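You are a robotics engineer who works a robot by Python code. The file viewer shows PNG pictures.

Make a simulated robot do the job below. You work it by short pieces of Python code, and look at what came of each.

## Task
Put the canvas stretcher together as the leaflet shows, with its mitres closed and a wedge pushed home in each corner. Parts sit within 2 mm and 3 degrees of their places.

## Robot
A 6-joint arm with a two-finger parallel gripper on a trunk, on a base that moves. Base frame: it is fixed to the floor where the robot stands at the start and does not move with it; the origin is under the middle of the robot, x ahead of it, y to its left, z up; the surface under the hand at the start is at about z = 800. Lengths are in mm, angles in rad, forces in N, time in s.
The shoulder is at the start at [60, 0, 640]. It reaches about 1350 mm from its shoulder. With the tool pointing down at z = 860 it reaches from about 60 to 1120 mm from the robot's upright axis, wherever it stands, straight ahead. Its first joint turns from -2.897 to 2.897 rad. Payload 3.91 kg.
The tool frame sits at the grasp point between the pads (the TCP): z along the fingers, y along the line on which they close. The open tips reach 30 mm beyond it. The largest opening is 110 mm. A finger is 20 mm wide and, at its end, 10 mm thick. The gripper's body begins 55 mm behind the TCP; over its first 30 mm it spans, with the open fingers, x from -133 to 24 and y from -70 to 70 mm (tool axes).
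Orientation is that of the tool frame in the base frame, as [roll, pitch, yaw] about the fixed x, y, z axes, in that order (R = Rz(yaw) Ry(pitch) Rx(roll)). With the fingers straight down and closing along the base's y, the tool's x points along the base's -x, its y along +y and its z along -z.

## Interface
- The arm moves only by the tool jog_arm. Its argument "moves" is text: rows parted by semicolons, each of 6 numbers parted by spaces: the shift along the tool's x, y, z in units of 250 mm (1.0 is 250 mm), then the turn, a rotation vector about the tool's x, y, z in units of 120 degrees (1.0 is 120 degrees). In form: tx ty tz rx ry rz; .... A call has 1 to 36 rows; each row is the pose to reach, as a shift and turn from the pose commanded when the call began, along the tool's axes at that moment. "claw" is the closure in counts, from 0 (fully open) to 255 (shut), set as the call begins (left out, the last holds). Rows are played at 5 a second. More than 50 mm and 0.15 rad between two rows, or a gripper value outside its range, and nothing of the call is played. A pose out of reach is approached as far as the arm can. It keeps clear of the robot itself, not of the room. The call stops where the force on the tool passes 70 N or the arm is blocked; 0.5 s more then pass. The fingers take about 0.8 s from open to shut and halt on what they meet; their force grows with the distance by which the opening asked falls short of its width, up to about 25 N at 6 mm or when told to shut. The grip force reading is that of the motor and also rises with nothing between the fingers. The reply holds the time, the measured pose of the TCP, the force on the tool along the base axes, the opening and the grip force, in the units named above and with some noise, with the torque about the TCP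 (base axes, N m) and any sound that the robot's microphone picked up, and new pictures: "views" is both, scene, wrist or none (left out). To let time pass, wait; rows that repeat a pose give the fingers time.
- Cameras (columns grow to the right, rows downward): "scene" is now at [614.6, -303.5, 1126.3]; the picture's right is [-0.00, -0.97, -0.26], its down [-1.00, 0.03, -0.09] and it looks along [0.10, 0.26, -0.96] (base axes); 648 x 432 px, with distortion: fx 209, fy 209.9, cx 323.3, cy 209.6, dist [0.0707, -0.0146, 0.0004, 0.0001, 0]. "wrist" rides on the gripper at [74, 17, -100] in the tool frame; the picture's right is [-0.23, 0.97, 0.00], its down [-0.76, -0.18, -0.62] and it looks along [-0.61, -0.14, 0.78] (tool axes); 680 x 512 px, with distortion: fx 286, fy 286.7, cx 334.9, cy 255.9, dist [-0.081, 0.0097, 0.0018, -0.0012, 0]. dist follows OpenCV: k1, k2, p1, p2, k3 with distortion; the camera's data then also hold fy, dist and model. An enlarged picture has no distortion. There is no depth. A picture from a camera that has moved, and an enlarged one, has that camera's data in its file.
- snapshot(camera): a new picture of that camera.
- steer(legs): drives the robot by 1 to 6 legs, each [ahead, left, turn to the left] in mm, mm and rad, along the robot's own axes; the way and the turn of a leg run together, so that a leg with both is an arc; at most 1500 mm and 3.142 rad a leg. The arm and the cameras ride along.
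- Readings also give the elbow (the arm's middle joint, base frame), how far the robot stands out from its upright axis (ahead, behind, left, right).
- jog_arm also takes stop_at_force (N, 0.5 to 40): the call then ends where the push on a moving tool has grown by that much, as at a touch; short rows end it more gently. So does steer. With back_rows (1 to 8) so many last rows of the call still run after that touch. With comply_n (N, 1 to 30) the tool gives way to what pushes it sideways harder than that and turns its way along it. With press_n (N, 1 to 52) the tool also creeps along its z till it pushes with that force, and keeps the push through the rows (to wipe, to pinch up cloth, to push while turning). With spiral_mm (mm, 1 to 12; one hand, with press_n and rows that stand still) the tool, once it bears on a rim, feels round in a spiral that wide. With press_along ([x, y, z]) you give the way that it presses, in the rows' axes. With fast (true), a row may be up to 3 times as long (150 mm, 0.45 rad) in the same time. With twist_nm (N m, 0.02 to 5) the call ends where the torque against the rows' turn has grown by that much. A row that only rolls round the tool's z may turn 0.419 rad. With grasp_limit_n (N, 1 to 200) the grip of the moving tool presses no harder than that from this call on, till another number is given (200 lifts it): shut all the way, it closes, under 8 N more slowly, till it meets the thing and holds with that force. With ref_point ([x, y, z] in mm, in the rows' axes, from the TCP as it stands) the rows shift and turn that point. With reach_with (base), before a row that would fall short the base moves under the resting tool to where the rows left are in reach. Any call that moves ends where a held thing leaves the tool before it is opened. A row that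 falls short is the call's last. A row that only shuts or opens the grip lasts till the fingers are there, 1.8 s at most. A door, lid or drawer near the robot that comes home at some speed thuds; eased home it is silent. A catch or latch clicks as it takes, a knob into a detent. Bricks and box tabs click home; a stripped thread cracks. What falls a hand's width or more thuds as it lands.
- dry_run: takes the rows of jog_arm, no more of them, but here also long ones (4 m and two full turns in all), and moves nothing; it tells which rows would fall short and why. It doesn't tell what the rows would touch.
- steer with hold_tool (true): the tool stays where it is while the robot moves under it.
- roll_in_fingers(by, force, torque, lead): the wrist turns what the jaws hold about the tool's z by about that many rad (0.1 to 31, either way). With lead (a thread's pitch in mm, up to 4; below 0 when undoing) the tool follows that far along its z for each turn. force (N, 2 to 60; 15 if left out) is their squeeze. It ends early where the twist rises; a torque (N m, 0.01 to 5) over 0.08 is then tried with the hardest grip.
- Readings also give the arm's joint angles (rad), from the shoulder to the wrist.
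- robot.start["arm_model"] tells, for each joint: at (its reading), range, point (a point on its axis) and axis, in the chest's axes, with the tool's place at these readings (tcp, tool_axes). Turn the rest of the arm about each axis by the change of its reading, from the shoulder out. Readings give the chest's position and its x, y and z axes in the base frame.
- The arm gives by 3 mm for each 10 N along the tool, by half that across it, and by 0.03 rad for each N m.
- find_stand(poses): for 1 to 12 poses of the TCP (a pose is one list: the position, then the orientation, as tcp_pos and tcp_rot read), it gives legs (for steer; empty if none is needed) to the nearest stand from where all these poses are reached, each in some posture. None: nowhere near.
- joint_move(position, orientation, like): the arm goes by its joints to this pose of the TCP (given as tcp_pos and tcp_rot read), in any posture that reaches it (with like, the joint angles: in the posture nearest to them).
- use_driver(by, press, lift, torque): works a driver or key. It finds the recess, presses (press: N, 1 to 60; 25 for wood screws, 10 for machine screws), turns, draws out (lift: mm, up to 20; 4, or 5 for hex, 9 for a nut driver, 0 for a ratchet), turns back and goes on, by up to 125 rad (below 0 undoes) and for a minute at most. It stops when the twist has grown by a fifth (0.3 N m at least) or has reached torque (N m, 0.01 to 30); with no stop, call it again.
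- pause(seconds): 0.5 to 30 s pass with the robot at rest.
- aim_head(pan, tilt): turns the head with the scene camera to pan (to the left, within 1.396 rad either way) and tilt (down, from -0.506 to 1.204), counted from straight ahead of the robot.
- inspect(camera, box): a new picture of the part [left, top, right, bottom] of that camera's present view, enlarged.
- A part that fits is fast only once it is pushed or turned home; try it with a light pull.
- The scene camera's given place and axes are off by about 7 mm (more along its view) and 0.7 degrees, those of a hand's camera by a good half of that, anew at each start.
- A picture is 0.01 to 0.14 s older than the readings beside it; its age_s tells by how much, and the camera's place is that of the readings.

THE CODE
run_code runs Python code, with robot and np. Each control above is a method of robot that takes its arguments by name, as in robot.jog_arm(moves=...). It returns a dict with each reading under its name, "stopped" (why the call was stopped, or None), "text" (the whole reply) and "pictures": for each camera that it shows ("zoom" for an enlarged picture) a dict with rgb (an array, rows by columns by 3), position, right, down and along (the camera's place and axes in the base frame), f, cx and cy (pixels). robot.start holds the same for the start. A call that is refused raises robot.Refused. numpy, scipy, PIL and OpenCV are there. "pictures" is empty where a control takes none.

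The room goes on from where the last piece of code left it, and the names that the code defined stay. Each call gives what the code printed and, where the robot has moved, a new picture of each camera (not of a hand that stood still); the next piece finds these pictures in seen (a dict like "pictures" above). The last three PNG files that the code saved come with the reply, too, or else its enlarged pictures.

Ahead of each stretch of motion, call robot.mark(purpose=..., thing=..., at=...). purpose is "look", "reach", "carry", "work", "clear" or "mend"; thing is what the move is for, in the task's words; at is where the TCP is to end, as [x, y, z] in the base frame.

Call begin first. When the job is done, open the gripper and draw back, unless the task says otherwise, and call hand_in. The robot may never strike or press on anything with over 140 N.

Request:
begin()

```text
The code runs in /workdir/runs/start0.
time_s: 0.0
tcp_pos: [495.3, -328.8, 1088.5]
tcp_rot: [3.141, -0.002, 3.142]
wrist_force: [-1.1, -0.9, 0.1]
wrist_torque: [0.01, 0.01, 0.01]
opening: 110.0
grip_force: 0.0
joint angles: [0.648, -0.084, 0.0, 1.628, 0.0, 1.597, -0.648]
elbow: [53.3, 1.6, 1235.6]
robot x, y, heading: [0.4, 2.6, -0.002]
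stands out: [630.0, 305.0, 305.0, 398.0]
chest position: [61.5, -0.5, 637.8]
chest axes: [[1.0, 0.0, -0.0023], [0.0, 1.0, 0.001], [0.0023, -0.001, 1.0]]
head pan, tilt: [0.262, -0.096]
at 0 s; pictures: scene, wrist
```

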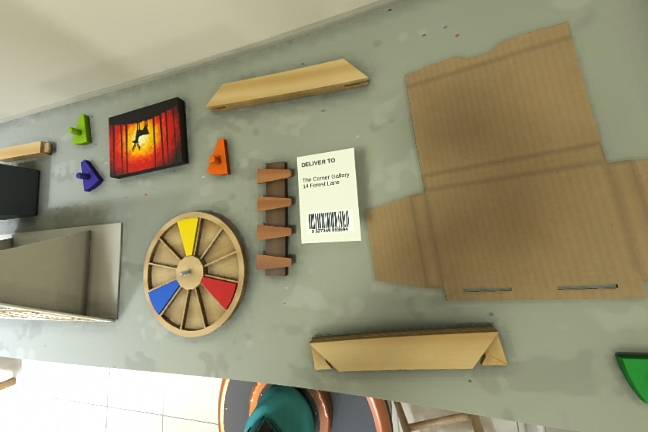

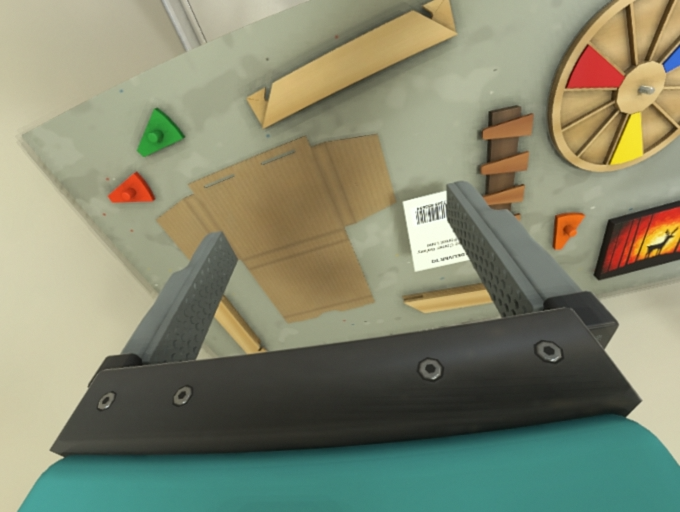

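```python
s=robot.start
for k,v in s.items():
    if k!='pictures': print(k,':',v)
for c,p in s['pictures'].items():
    print(c,{k:(v if k!='rgb' else v.shape) for k,v in p.items()})
print([m for m in dir(robot) if not m.startswith('_')])
```

```text
stopped : None
text : time_s: 0.0
tcp_pos: [495.3, -328.8, 1088.5]
tcp_rot: [3.141, -0.002, 3.142]
wrist_force: [-1.1, -0.9, 0.1]
wrist_torque: [0.01, 0.01, 0.01]
opening: 110.0
grip_force: 0.0
joint angles: [0.648, -0.084, 0.0, 1.628, 0.0, 1.597, -0.648]
elbow: [53.3, 1.6, 1235.6]
robot x, y, heading: [0.4, 2.6, -0.002]
stands out: [630.0, 305.0, 305.0, 398.0]
chest position: [61.5, -0.5, 637.8]
chest axes: [[1.0, 0.0, -0.0023], [0.0, 1.0, 0.001], [0.0023, -0.001, 1.0]]
head pan, tilt: [0.262, -0.096]
time_s : 0.0
tcp_pos : [495.3, -328.8, 1088.5]
tcp_rot : [3.141, -0.002, 3.142]
wrist_force : [-1.1, -0.9, 0.1]
wrist_torque : [0.01, 0.01, 0.01]
opening : 110.0
grip_force : 0.0
joint angles : [0.648, -0.084, 0.0, 1.628, 0.0, 1.597, -0.648]
elbow : [53.3, 1.6, 1235.6]
robot x, y, heading : [0.4, 2.6, -0.002]
stands out : [630.0, 305.0, 305.0, 398.0]
chest position : [61.5, -0.5, 637.8]
chest axes : [[1.0, 0.0, -0.0023], [0.0, 1.0, 0.001], [0.0023, -0.001, 1.0]]
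head pan, tilt : [0.262, -0.096]
arm_model : {'at': [0.64752, -0.08378, 0.0, 1.62787, 0.0007, 1.59645, -0.64734], 'range': [[-2.86234, 2.86234], [-1.46608, 2.05949], [0.0, 0.0], [0.03491, 2.56563], [-2.86234, 2.86234], [-2.00713, 2.00713], [-3.00197, 3.00197]], 'point': [[-1.1, 0.5, -149.3], [-1.5, 0.6, 0.7], [-13.7, 9.8, 177.8], [-5.6, 3.4, 595.2], [132.9, -101.4, 646.6], [429.5, -325.8, 657.4], [429.8, -325.8, 587.4]], 'axis': [[0.0023, -0.001, -1.0], [0.6032, 0.7976, 0.0006], [0.0, 0.0, 0.0], [0.6032, 0.7976, 0.0006], [0.7973, -0.6029, 0.0291], [0.6032, 0.7976, 0.0013], [0.0036, -0.0011, -1.0]], 'slides': [False, False, False, False, False, False, False], 'tcp': [430.3, -326.0, 452.4], 'tool_axes': [[-1.0, 0.0001, -0.0036], [0.0001, 1.0, -0.0011], [0.0036, -0.0011, -1.0]]}
scene {'position': array([ 614.6, -303.5, 1126.3]), 'right': array([-3.000e-04, -9.656e-01, -2.600e-01]), 'down': array([-0.9954,  0.0251, -0.0919]), 'along': array([ 0.0953,  0.2588, -0.9612]), 'f': 209.0, 'cx': 323.3, 'cy': 209.6, 'fy': 209.9, 'dist': array([ 0.0707, -0.0146,  0.0004,  0.0001,  0.    ]), 'model': 'radial', 'age_s': 0.075, 'rgb': (432, 648, 3)}
wrist {'position': array([ 420.7, -310.2, 1189.2]), 'right': array([2.280e-01, 9.736e-01, 8.000e-04]), 'down': array([ 0.7627, -0.179 ,  0.6215]), 'along': array([ 0.6053, -0.1411, -0.7833]), 'f': 286.0, 'cx': 334.9, 'cy': 255.9, 'fy': 286.7, 'dist': array([-0.081 ,  0.0097,  0.0018, -0.0012,  0.    ]), 'model': 'radial', 'age_s': 0.087, 'rgb': (512, 680, 3)}
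['Refused', 'start']
at 0 s; pictures: none, as the robot has not moved
```

```python
from PIL import Image
import cv2
def save(p,name,scale=1):
    im=Image.fromarray(p['rgb'] if isinstance(p,dict) else p)
    if scale!=1: im=im.resize((int(im.width*scale),int(im.height*scale)),Image.LANCZOS)
    im.save(name)
r=robot.inspect(camera='scene',box=[0,100,216,340])
print(r['text']); z=r['pictures']['zoom']; print({k:(v if k!='rgb' else v.shape) for k,v in z.items()})
save(z,'a.png')
save(s['pictures']['scene'],'b.png',2)
save(s['pictures']['wrist'],'c.png',2)
```

```text
1.89 times; it has an f, cx and cy of its own
{'position': array([ 614.6, -303.5, 1126.3]), 'right': array([-3.000e-04, -9.656e-01, -2.600e-01]), 'down': array([-0.9954,  0.0251, -0.0919]), 'along': array([ 0.0953,  0.2588, -0.9612]), 'f': 394.8, 'cx': 589.0, 'cy': 199.8, 'age_s': 0.075, 'rgb': (436, 648, 3)}
at 0 s; pictures: a.png, b.png, c.png
```

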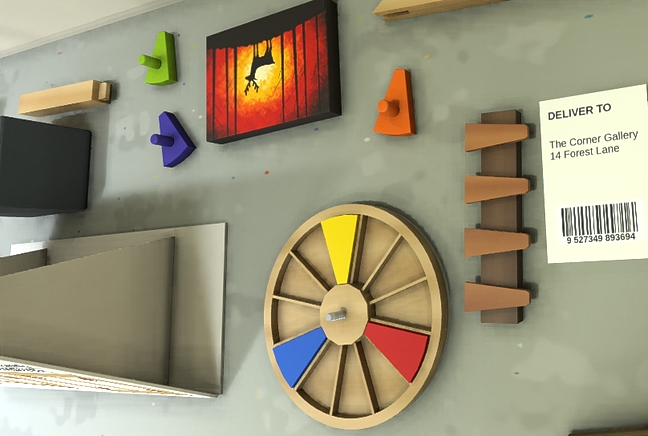

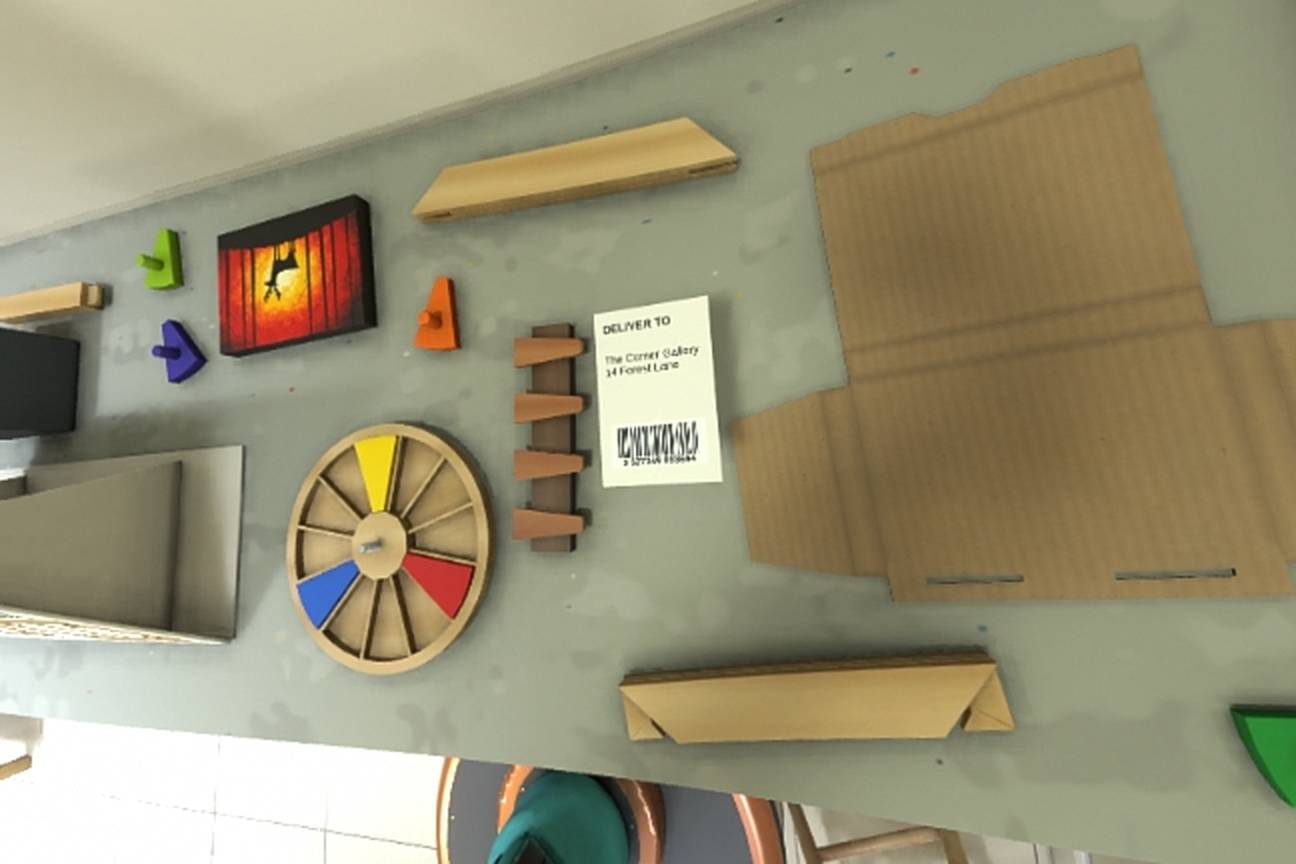

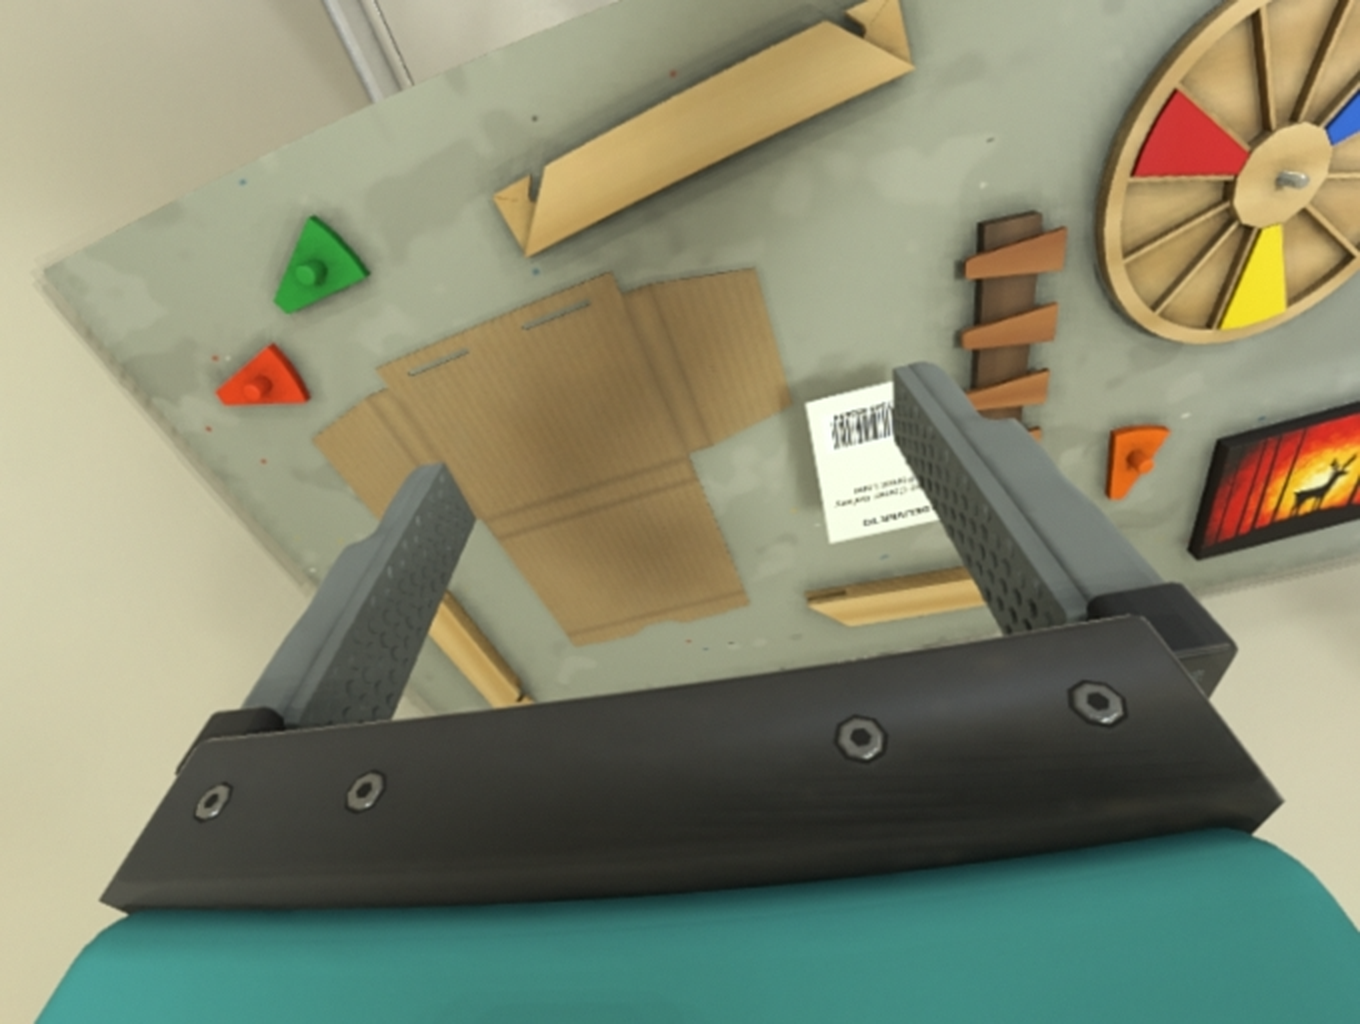

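```python
robot.mark(purpose='look',thing='leaflet',at=s['tcp_pos'])
r=robot.aim_head(pan=0.95,tilt=0.0)
print(r['text'])
pL=r['pictures']['scene']; print({k:(v if k!='rgb' else v.shape) for k,v in pL.items()})
save(pL,'a.png',2)
```

```text
time_s: 1.5
tcp_pos: [495.5, -328.8, 1088.1]
tcp_rot: [3.141, -0.002, 3.142]
wrist_force: [-0.5, -0.9, -0.6]
wrist_torque: [0.02, 0.0, -0.02]
opening: 110.0
grip_force: 0.1
joint angles: [0.648, -0.084, 0.0, 1.628, 0.002, 1.597, -0.648]
elbow: [53.3, 1.6, 1235.6]
robot x, y, heading: [0.4, 2.6, -0.002]
stands out: [622.0, 305.0, 305.0, 398.0]
chest position: [61.5, -0.5, 637.8]
chest axes: [[1.0, 0.0, -0.0023], [0.0, 1.0, 0.001], [0.0023, -0.001, 1.0]]
head pan, tilt: [0.948, -0.002]
{'position': array([ 605.7, -248.7, 1160.8]), 'right': array([-0.0016, -0.582 , -0.8132]), 'down': array([-1.    ,  0.0012,  0.001 ]), 'along': array([ 4.000e-04,  8.132e-01, -5.820e-01]), 'f': 209.0, 'cx': 323.3, 'cy': 209.6, 'fy': 209.9, 'dist': array([ 0.0707, -0.0146,  0.0004,  0.0001,  0.    ]), 'model': 'radial', 'age_s': 0.099, 'rgb': (432, 648, 3)}
at 1 s; pictures: scene, wrist, a.png
```

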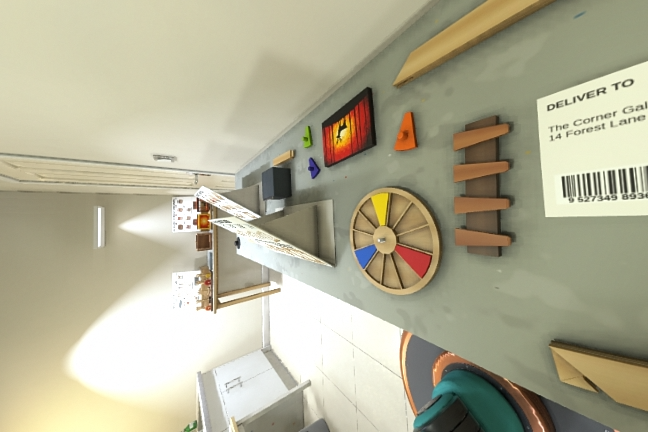

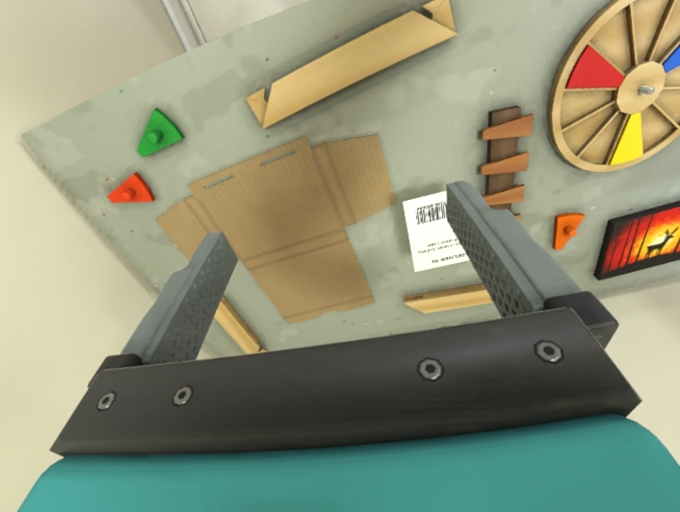

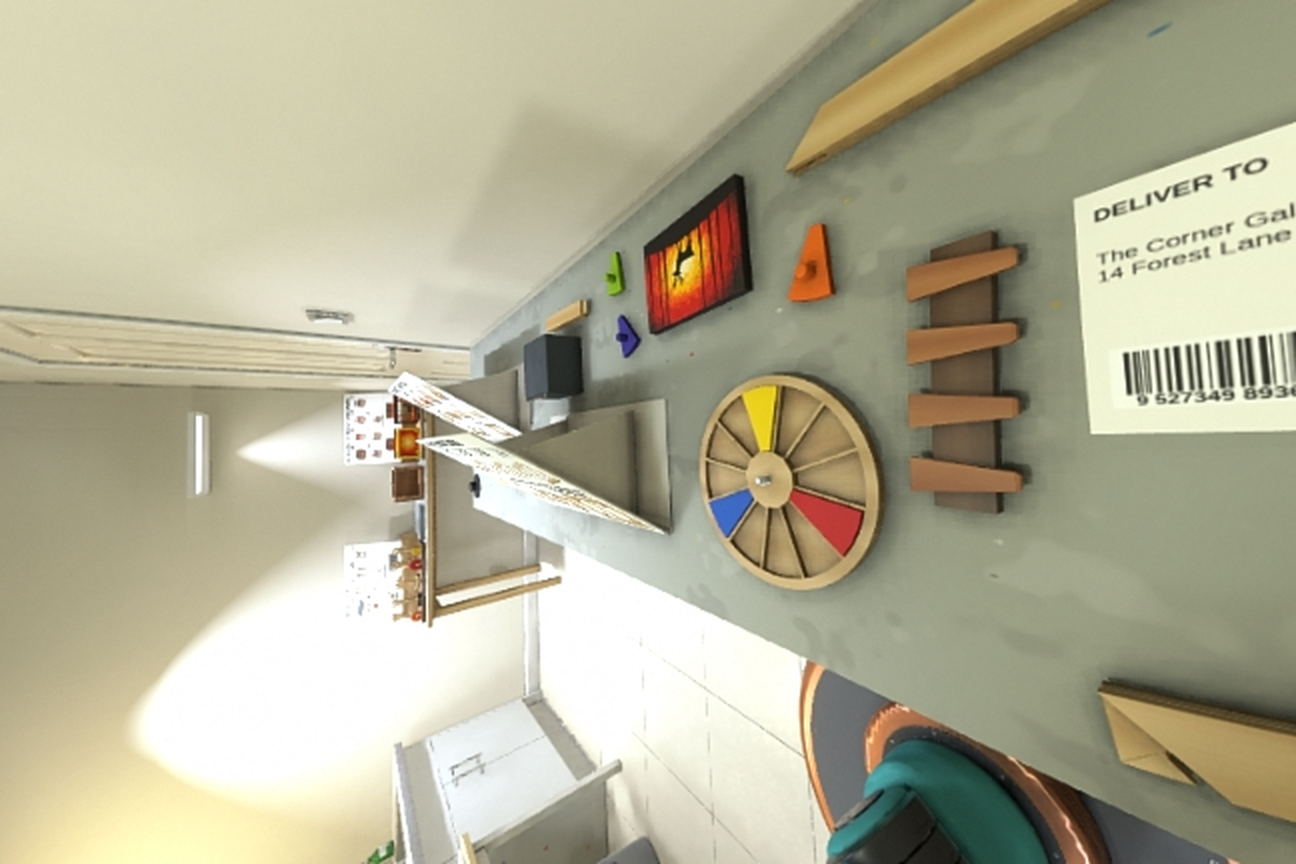

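```python
r=robot.inspect(camera='scene',box=[185,140,345,280]); save(r['pictures']['zoom'],'a.png',2)
r=robot.inspect(camera='scene',box=[230,120,330,200]); save(r['pictures']['zoom'],'b.png',2)
```

```text
at 1 s; pictures: a.png, b.png
```

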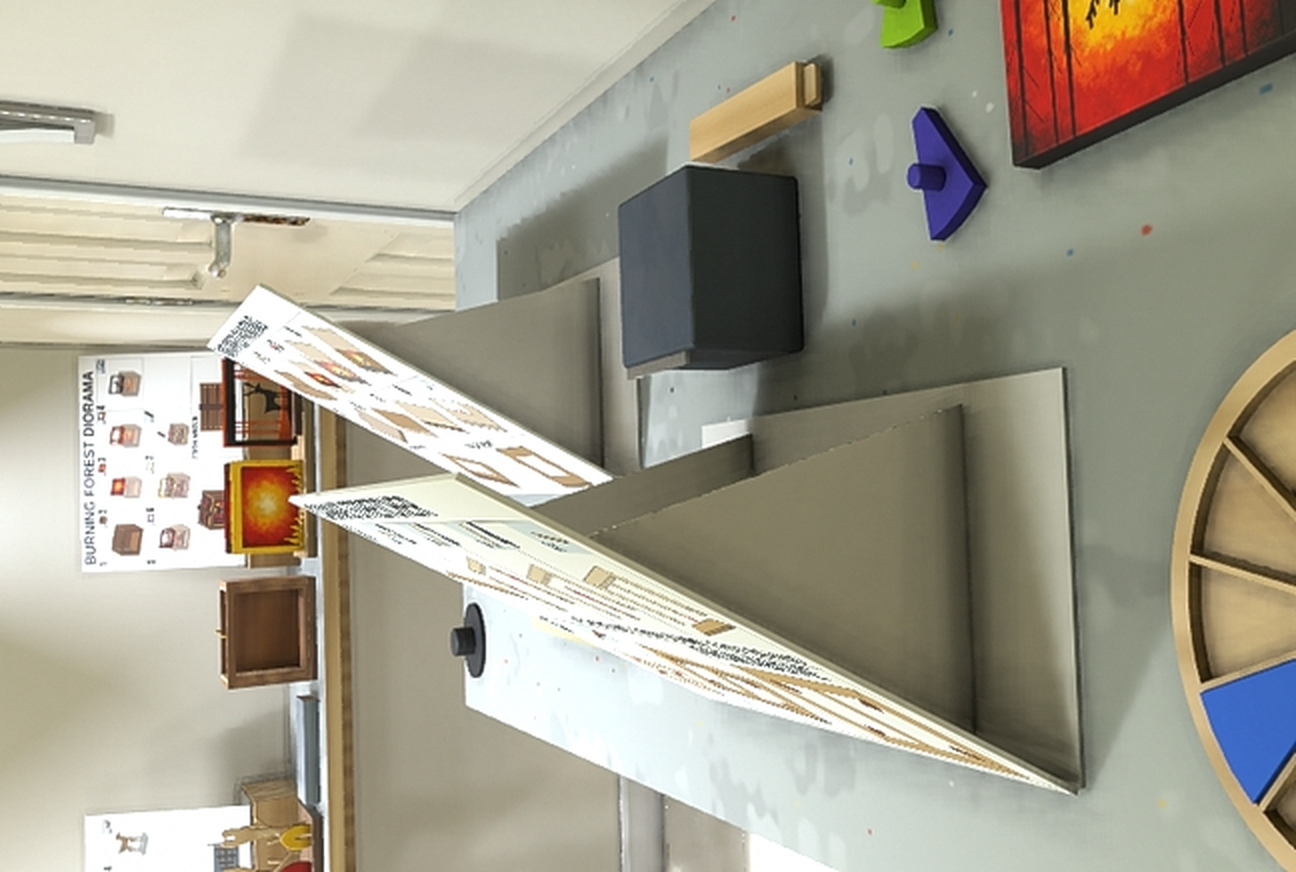

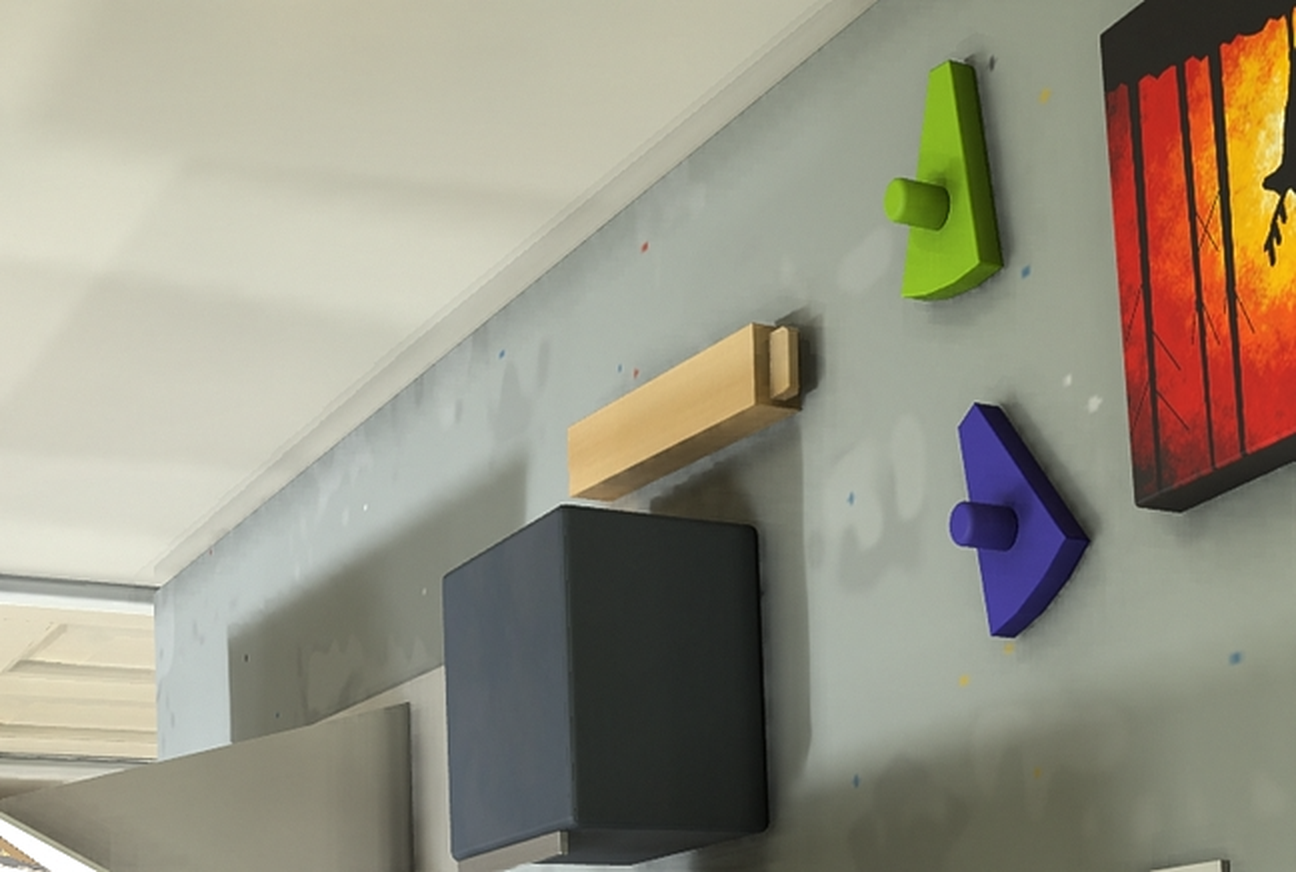

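```python
robot.mark(purpose='look',thing='stretcher bars',at=s['tcp_pos'])
r=robot.aim_head(pan=-0.45,tilt=0.0)
pR=r['pictures']['scene']; print({k:(v if k!='rgb' else v.shape) for k,v in pR.items()})
print(r['text'])
save(pR,'a.png',2)
```

```text
{'position': array([ 605.6, -371. , 1129.5]), 'right': array([ 8.000e-04, -9.014e-01,  4.330e-01]), 'down': array([-1.e+00, -5.e-04,  6.e-04]), 'along': array([-3.000e-04, -4.330e-01, -9.014e-01]), 'f': 209.0, 'cx': 323.3, 'cy': 209.6, 'fy': 209.9, 'dist': array([ 0.0707, -0.0146,  0.0004,  0.0001,  0.    ]), 'model': 'radial', 'age_s': 0.093, 'rgb': (432, 648, 3)}
time_s: 3.4
tcp_pos: [495.4, -328.8, 1088.1]
tcp_rot: [3.141, -0.002, 3.142]
wrist_force: [0.1, 0.6, -0.6]
wrist_torque: [-0.02, -0.02, 0.01]
opening: 110.0
grip_force: 0.1
joint angles: [0.648, -0.084, 0.0, 1.628, 0.002, 1.597, -0.648]
elbow: [53.3, 1.6, 1235.6]
robot x, y, heading: [0.4, 2.6, -0.002]
stands out: [622.0, 305.0, 305.0, 398.0]
chest position: [61.5, -0.5, 637.8]
chest axes: [[1.0, 0.0, -0.0023], [0.0, 1.0, 0.001], [0.0023, -0.001, 1.0]]
head pan, tilt: [-0.45, -0.002]
at 3 s; pictures: scene, wrist, a.png
```

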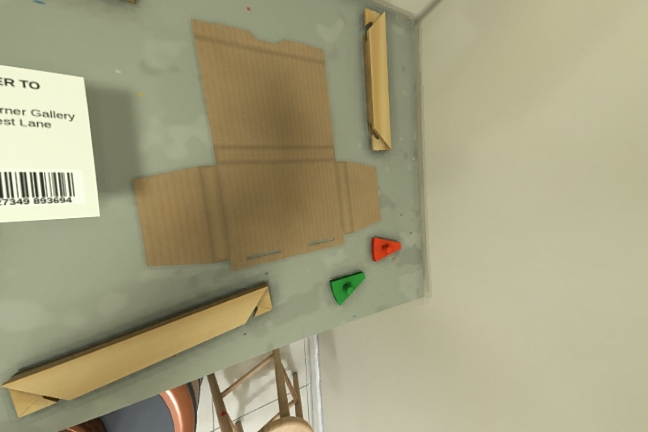

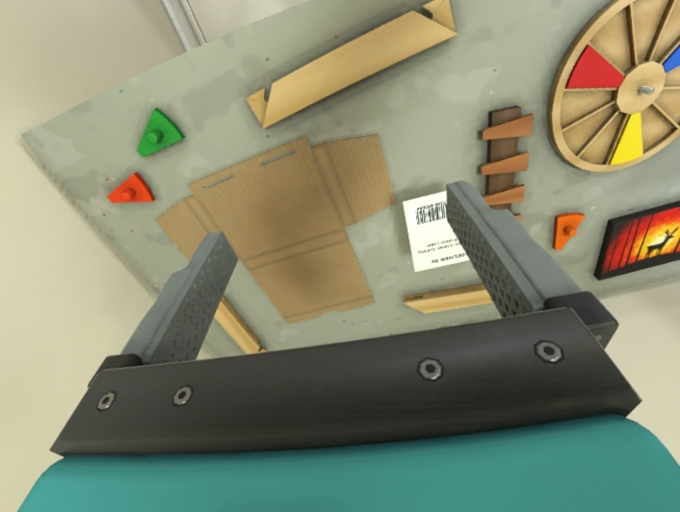

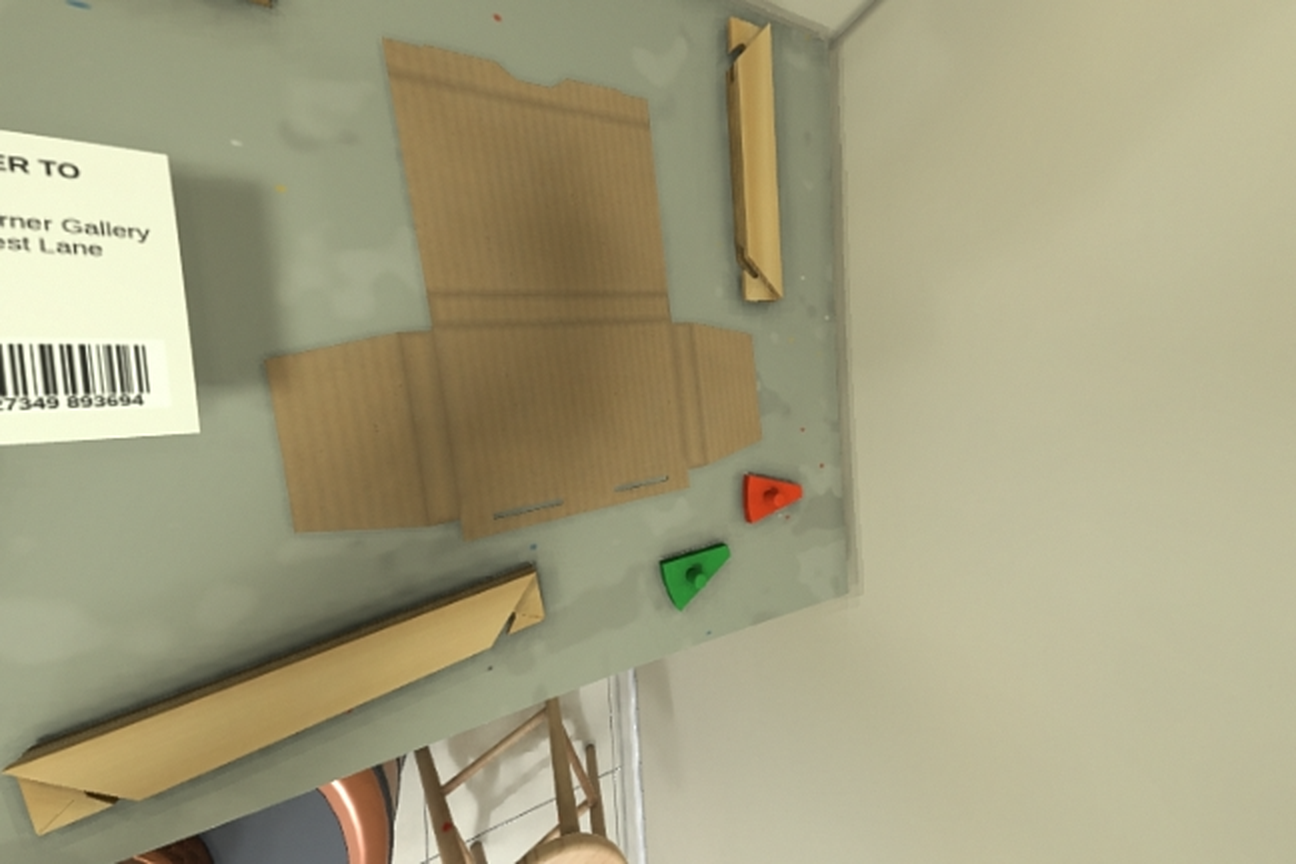

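```python
from scipy.spatial.transform import Rotation as Rot
def camR(p):
    R=np.array([p['right'],p['down'],p['along']],float)
    u,_,vt=np.linalg.svd(R); return u@vt
def camK(p):
    return np.array([[p['f'],0,p['cx']],[0,p.get('fy',p['f']),p['cy']],[0,0,1.]])
def camD(p):
    d=p.get('dist',None)
    return np.zeros(5) if d is None else np.array(d,float)
def proj(p,P):
    P=np.atleast_2d(np.array(P,float)); X=(P-p['position'])@camR(p).T
    x=X[:,0]/X[:,2]; y=X[:,1]/X[:,2]; k1,k2,p1,p2,k3=camD(p); r2=x*x+y*y
    d=1+k1*r2+k2*r2**2+k3*r2**3
    xd=x*d+2*p1*x*y+p2*(r2+2*x*x); yd=y*d+p1*(r2+2*y*y)+2*p2*x*y
    K=camK(p); uv=np.stack([K[0,0]*xd+K[0,2],K[1,1]*yd+K[1,2]],1)
    uv[(X[:,2]<=0)|(r2>4.2)]=-1e4
    return uv
def ray(p,uv):
    uv=np.atleast_2d(np.array(uv,float))
    n=cv2.undistortPointsIter(uv.reshape(-1,1,2),camK(p),camD(p),None,None,(cv2.TERM_CRITERIA_COUNT|cv2.TERM_CRITERIA_EPS,100,1e-10)).reshape(-1,2)
    d=np.c_[n,np.ones(len(n))]@camR(p)
    return d/np.linalg.norm(d,axis=1,keepdims=True)
def onz(p,uv,z):
    d=ray(p,uv); t=(z-p['position'][2])/d[:,2]
    return p['position']+d*t[:,None]
def tri(obs):
    A=np.zeros((3,3)); b=np.zeros(3)
    for p,uv in obs:
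        d=ray(p,uv)[0]; M=np.eye(3)-np.outer(d,d); A+=M; b+=M@p['position']
    X=np.linalg.solve(A,b)
    return X,[float(np.linalg.norm(np.cross(X-p['position'],ray(p,uv)[0]))) for p,uv in obs]
def ortho(p,x0,x1,y0,y1,z,res=1.0,grid=50):
    # up = +x, right = -y
    xs=np.arange(x1,x0,-res); ys=np.arange(y1,y0,-res)
    X,Y=np.meshgrid(xs,ys,indexing='ij')
    uv=proj(p,np.c_[X.ravel(),Y.ravel(),np.full(X.size,z)]).astype(np.float32)
    im=cv2.remap(p['rgb'],uv[:,0].reshape(X.shape),uv[:,1].reshape(X.shape),cv2.INTER_CUBIC)
    im=np.ascontiguousarray(im)
    if grid:
        ov=im.copy()
        for x in np.arange(np.ceil(x0/grid)*grid,x1,grid):
            r_=int(round((x1-x)/res)); cv2.line(ov,(0,r_),(im.shape[1],r_),(0,255,255),1); cv2.putText(im,str(int(x)),(2,r_-2),0,0.4,(255,0,0),1); cv2.putText(ov,str(int(x)),(2,r_-2),0,0.4,(255,0,0),1)
        for y in np.arange(np.ceil(y0/grid)*grid,y1,grid):
            c_=int(round((y1-y)/res)); cv2.line(ov,(c_,0),(c_,im.shape[0]),(0,255,255),1); cv2.putText(im,str(int(y)),(c_+2,12),0,0.4,(255,0,0),1); cv2.putText(ov,str(int(y)),(c_+2,12),0,0.4,(255,0,0),1)
        im=cv2.addWeighted(im,0.7,ov,0.3,0)
    return im
p0=s['pictures']['scene']; w0=s['pictures']['wrist']
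save(ortho(p0,250,1050,-900,700,800,1.1,100),'a.png')
save(ortho(pR,250,1050,-1100,100,800,1.0,100),'b.png')
save(ortho(pL,250,1050,-400,1600,800,1.3,100),'c.png')
print('label',tri([(p0,(708/2,296/2)),(pR,(167/2,155/2)),(w0,(829/2,542/2))]))
print('label',tri([(p0,(722/2,481/2)),(pR,(199/2,432/2)),(w0,(806/2,403/2))]))
print('card',tri([(p0,(811/2,150/2)),(pR,(384/2,38/2)),(w0,(749/2,603/2))]))
print('card',tri([(p0,(891/2,600/2)),(pR,(466/2,540/2)),(w0,(611/2,272/2))]))
```

```text
label (array([ 715.33889623, -268.46273101,  874.89852573]), [6.428893163641885, 3.095882963040796, 9.46165824956082])
label (array([ 601.10943378, -274.72030302,  869.96045454]), [6.4657405424237995, 3.3256905618655397, 9.4581726333805])
card (array([ 842.40779505, -338.31162774,  808.18349175]), [4.877142397593463, 4.386249052605035, 9.016868114658314])
card (array([ 518.75923838, -382.07985017,  788.11260534]), [3.616472255381057, 5.238578986457793, 8.09603661880298])
at 3 s; pictures: a.png, b.png, c.png
```

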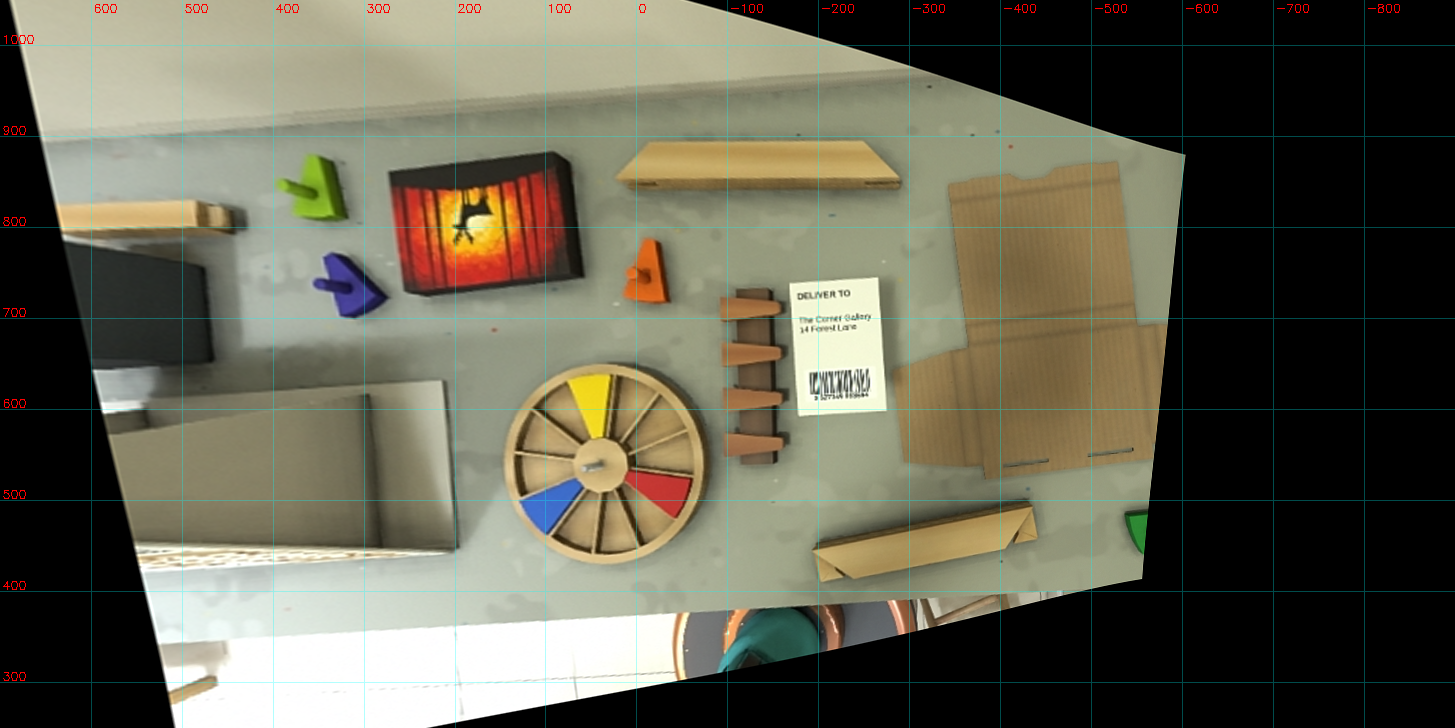

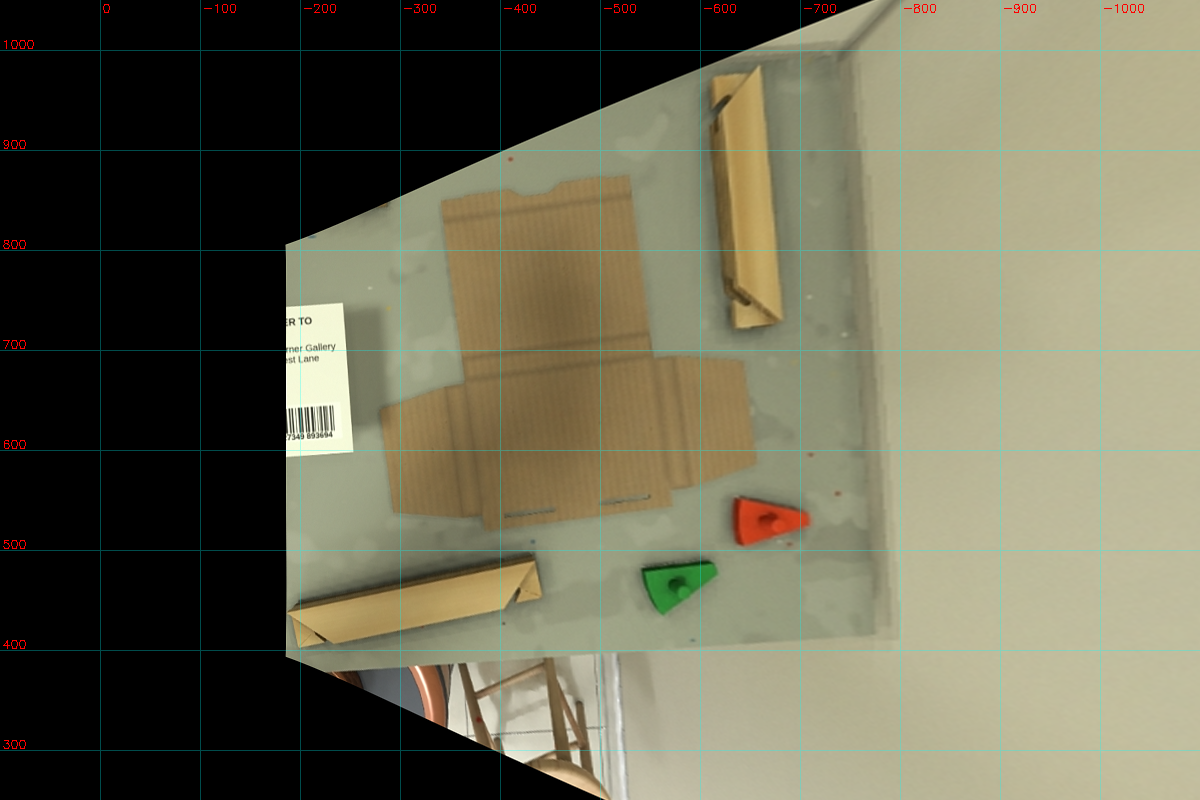

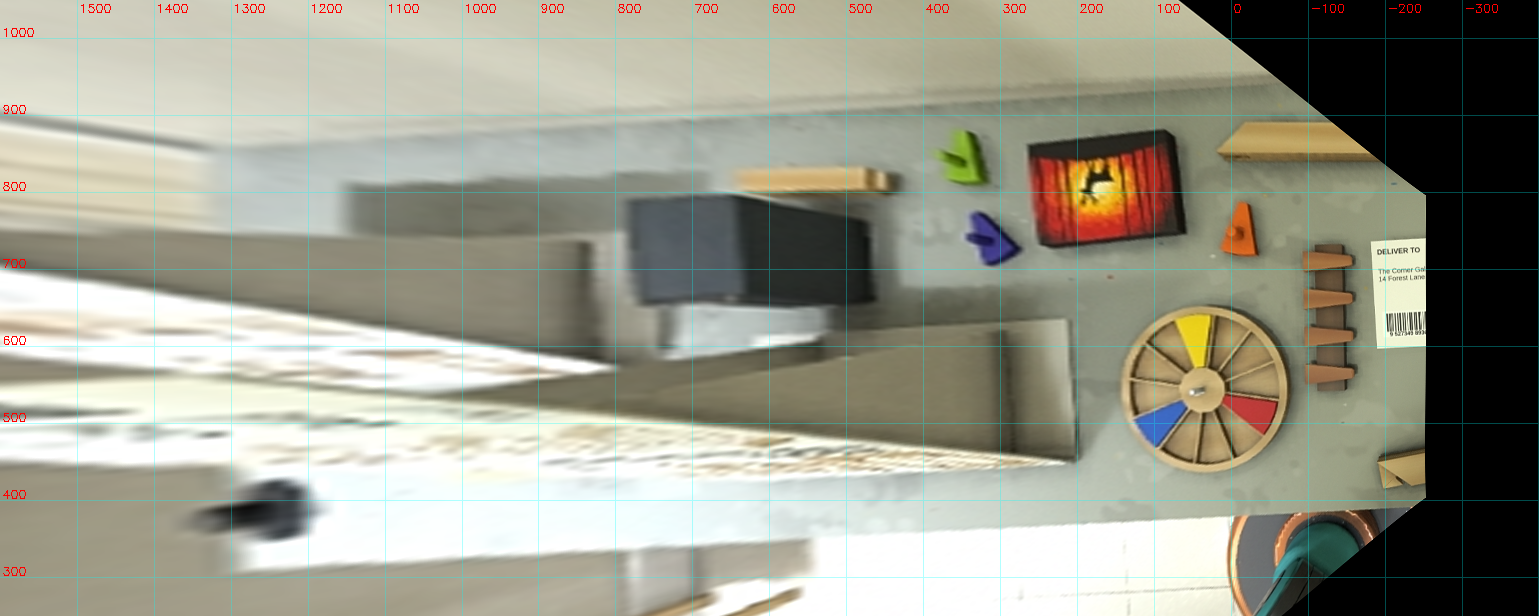

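```python
a=ortho(pL,-1500,1200,-800,3000,0,3.0,500); save(a,'a.png')
# leaflet corners
def zoom2pix(box,shape,uv,scale=2):
    pass
for nm,uv in [('near top',(484/2,437/2)),('far top',(414/2,441/2)),('2near top',(406/2,372/2)),('2far top',(388/2,385/2))]:
    d=ray(pL,uv)[0]
    for y in (200,550,800,1150):
        t=(y-pL['position'][1])/d[1]; print(nm,y,(pL['position']+t*d).round())
```

```text
near top 200 [ 588.  200. 1045.]
near top 550 [574. 550. 954.]
near top 800 [564. 800. 889.]
near top 1150 [ 551. 1150.  798.]
far top 200 [ 586.  200. 1106.]
far top 550 [ 571.  550. 1063.]
far top 800 [ 560.  800. 1033.]
far top 1150 [ 544. 1150.  990.]
2near top 200 [ 650.  200. 1112.]
2near top 550 [ 684.  550. 1074.]
2near top 800 [ 708.  800. 1047.]
2near top 1150 [ 742. 1150. 1009.]
2far top 200 [ 637.  200. 1126.]
2far top 550 [ 661.  550. 1099.]
2far top 800 [ 679.  800. 1079.]
2far top 1150 [ 703. 1150. 1052.]
at 3 s; pictures: a.png
```

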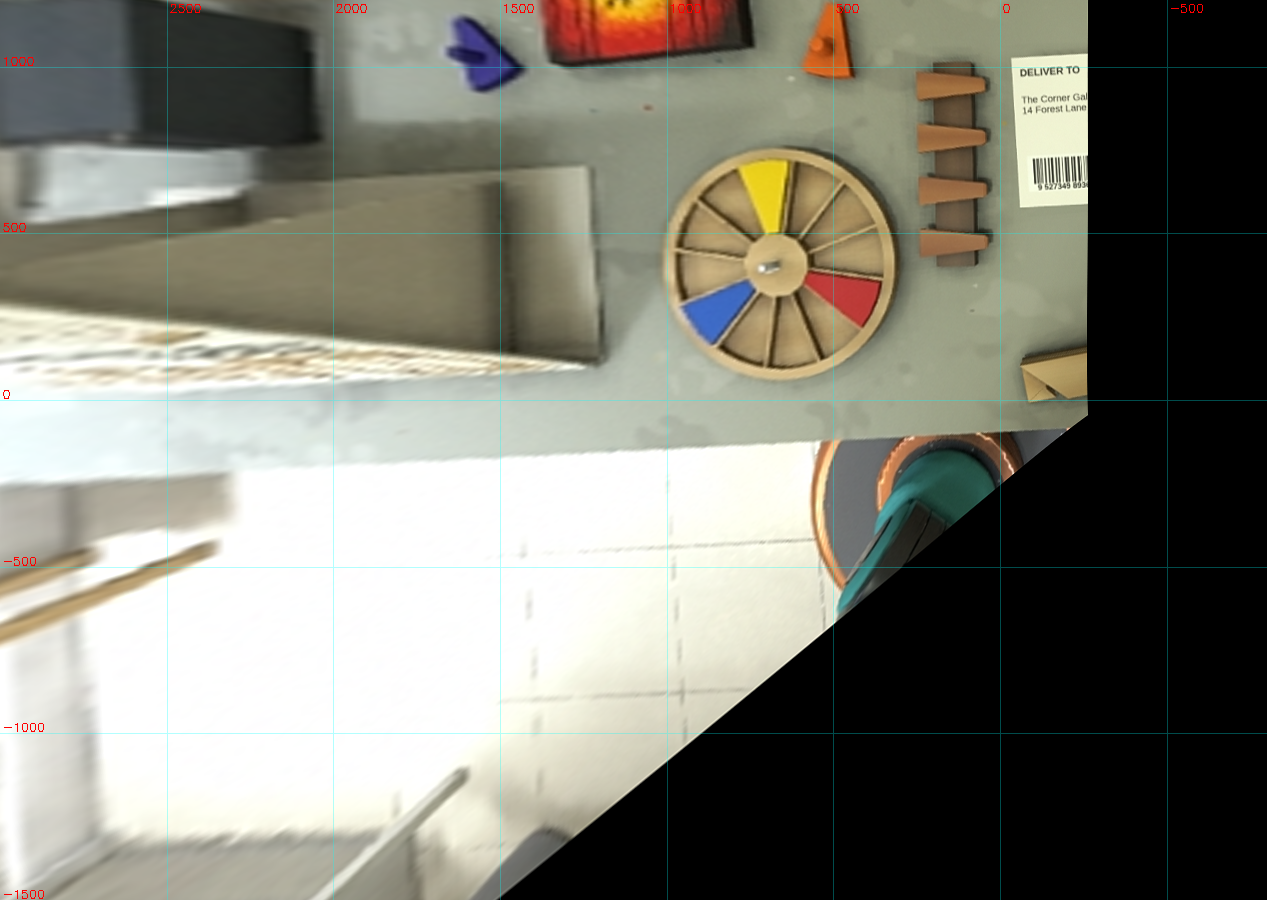

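```python
robot.mark(purpose='look',thing='floor behind the robot',at=s['tcp_pos'])
r=robot.aim_head(pan=0.5,tilt=0.9)
pB=r['pictures']['scene']; print({k:(v if k!='rgb' else v.shape) for k,v in pB.items()})
save(pB,'a.png',2)
save(ortho(pB,-2000,600,-1500,2000,0,3.0,500),'b.png')
```

```text
{'position': array([ 552. , -317.4, 1121.4]), 'right': array([-3.000e-04, -9.935e-01, -1.142e-01]), 'down': array([-0.8597, -0.0581,  0.5075]), 'along': array([-0.5108,  0.0983, -0.8541]), 'f': 209.0, 'cx': 323.3, 'cy': 209.6, 'fy': 209.9, 'dist': array([ 0.0707, -0.0146,  0.0004,  0.0001,  0.    ]), 'model': 'radial', 'age_s': 0.104, 'rgb': (432, 648, 3)}
at 5 s; pictures: scene, wrist, a.png, b.png
```

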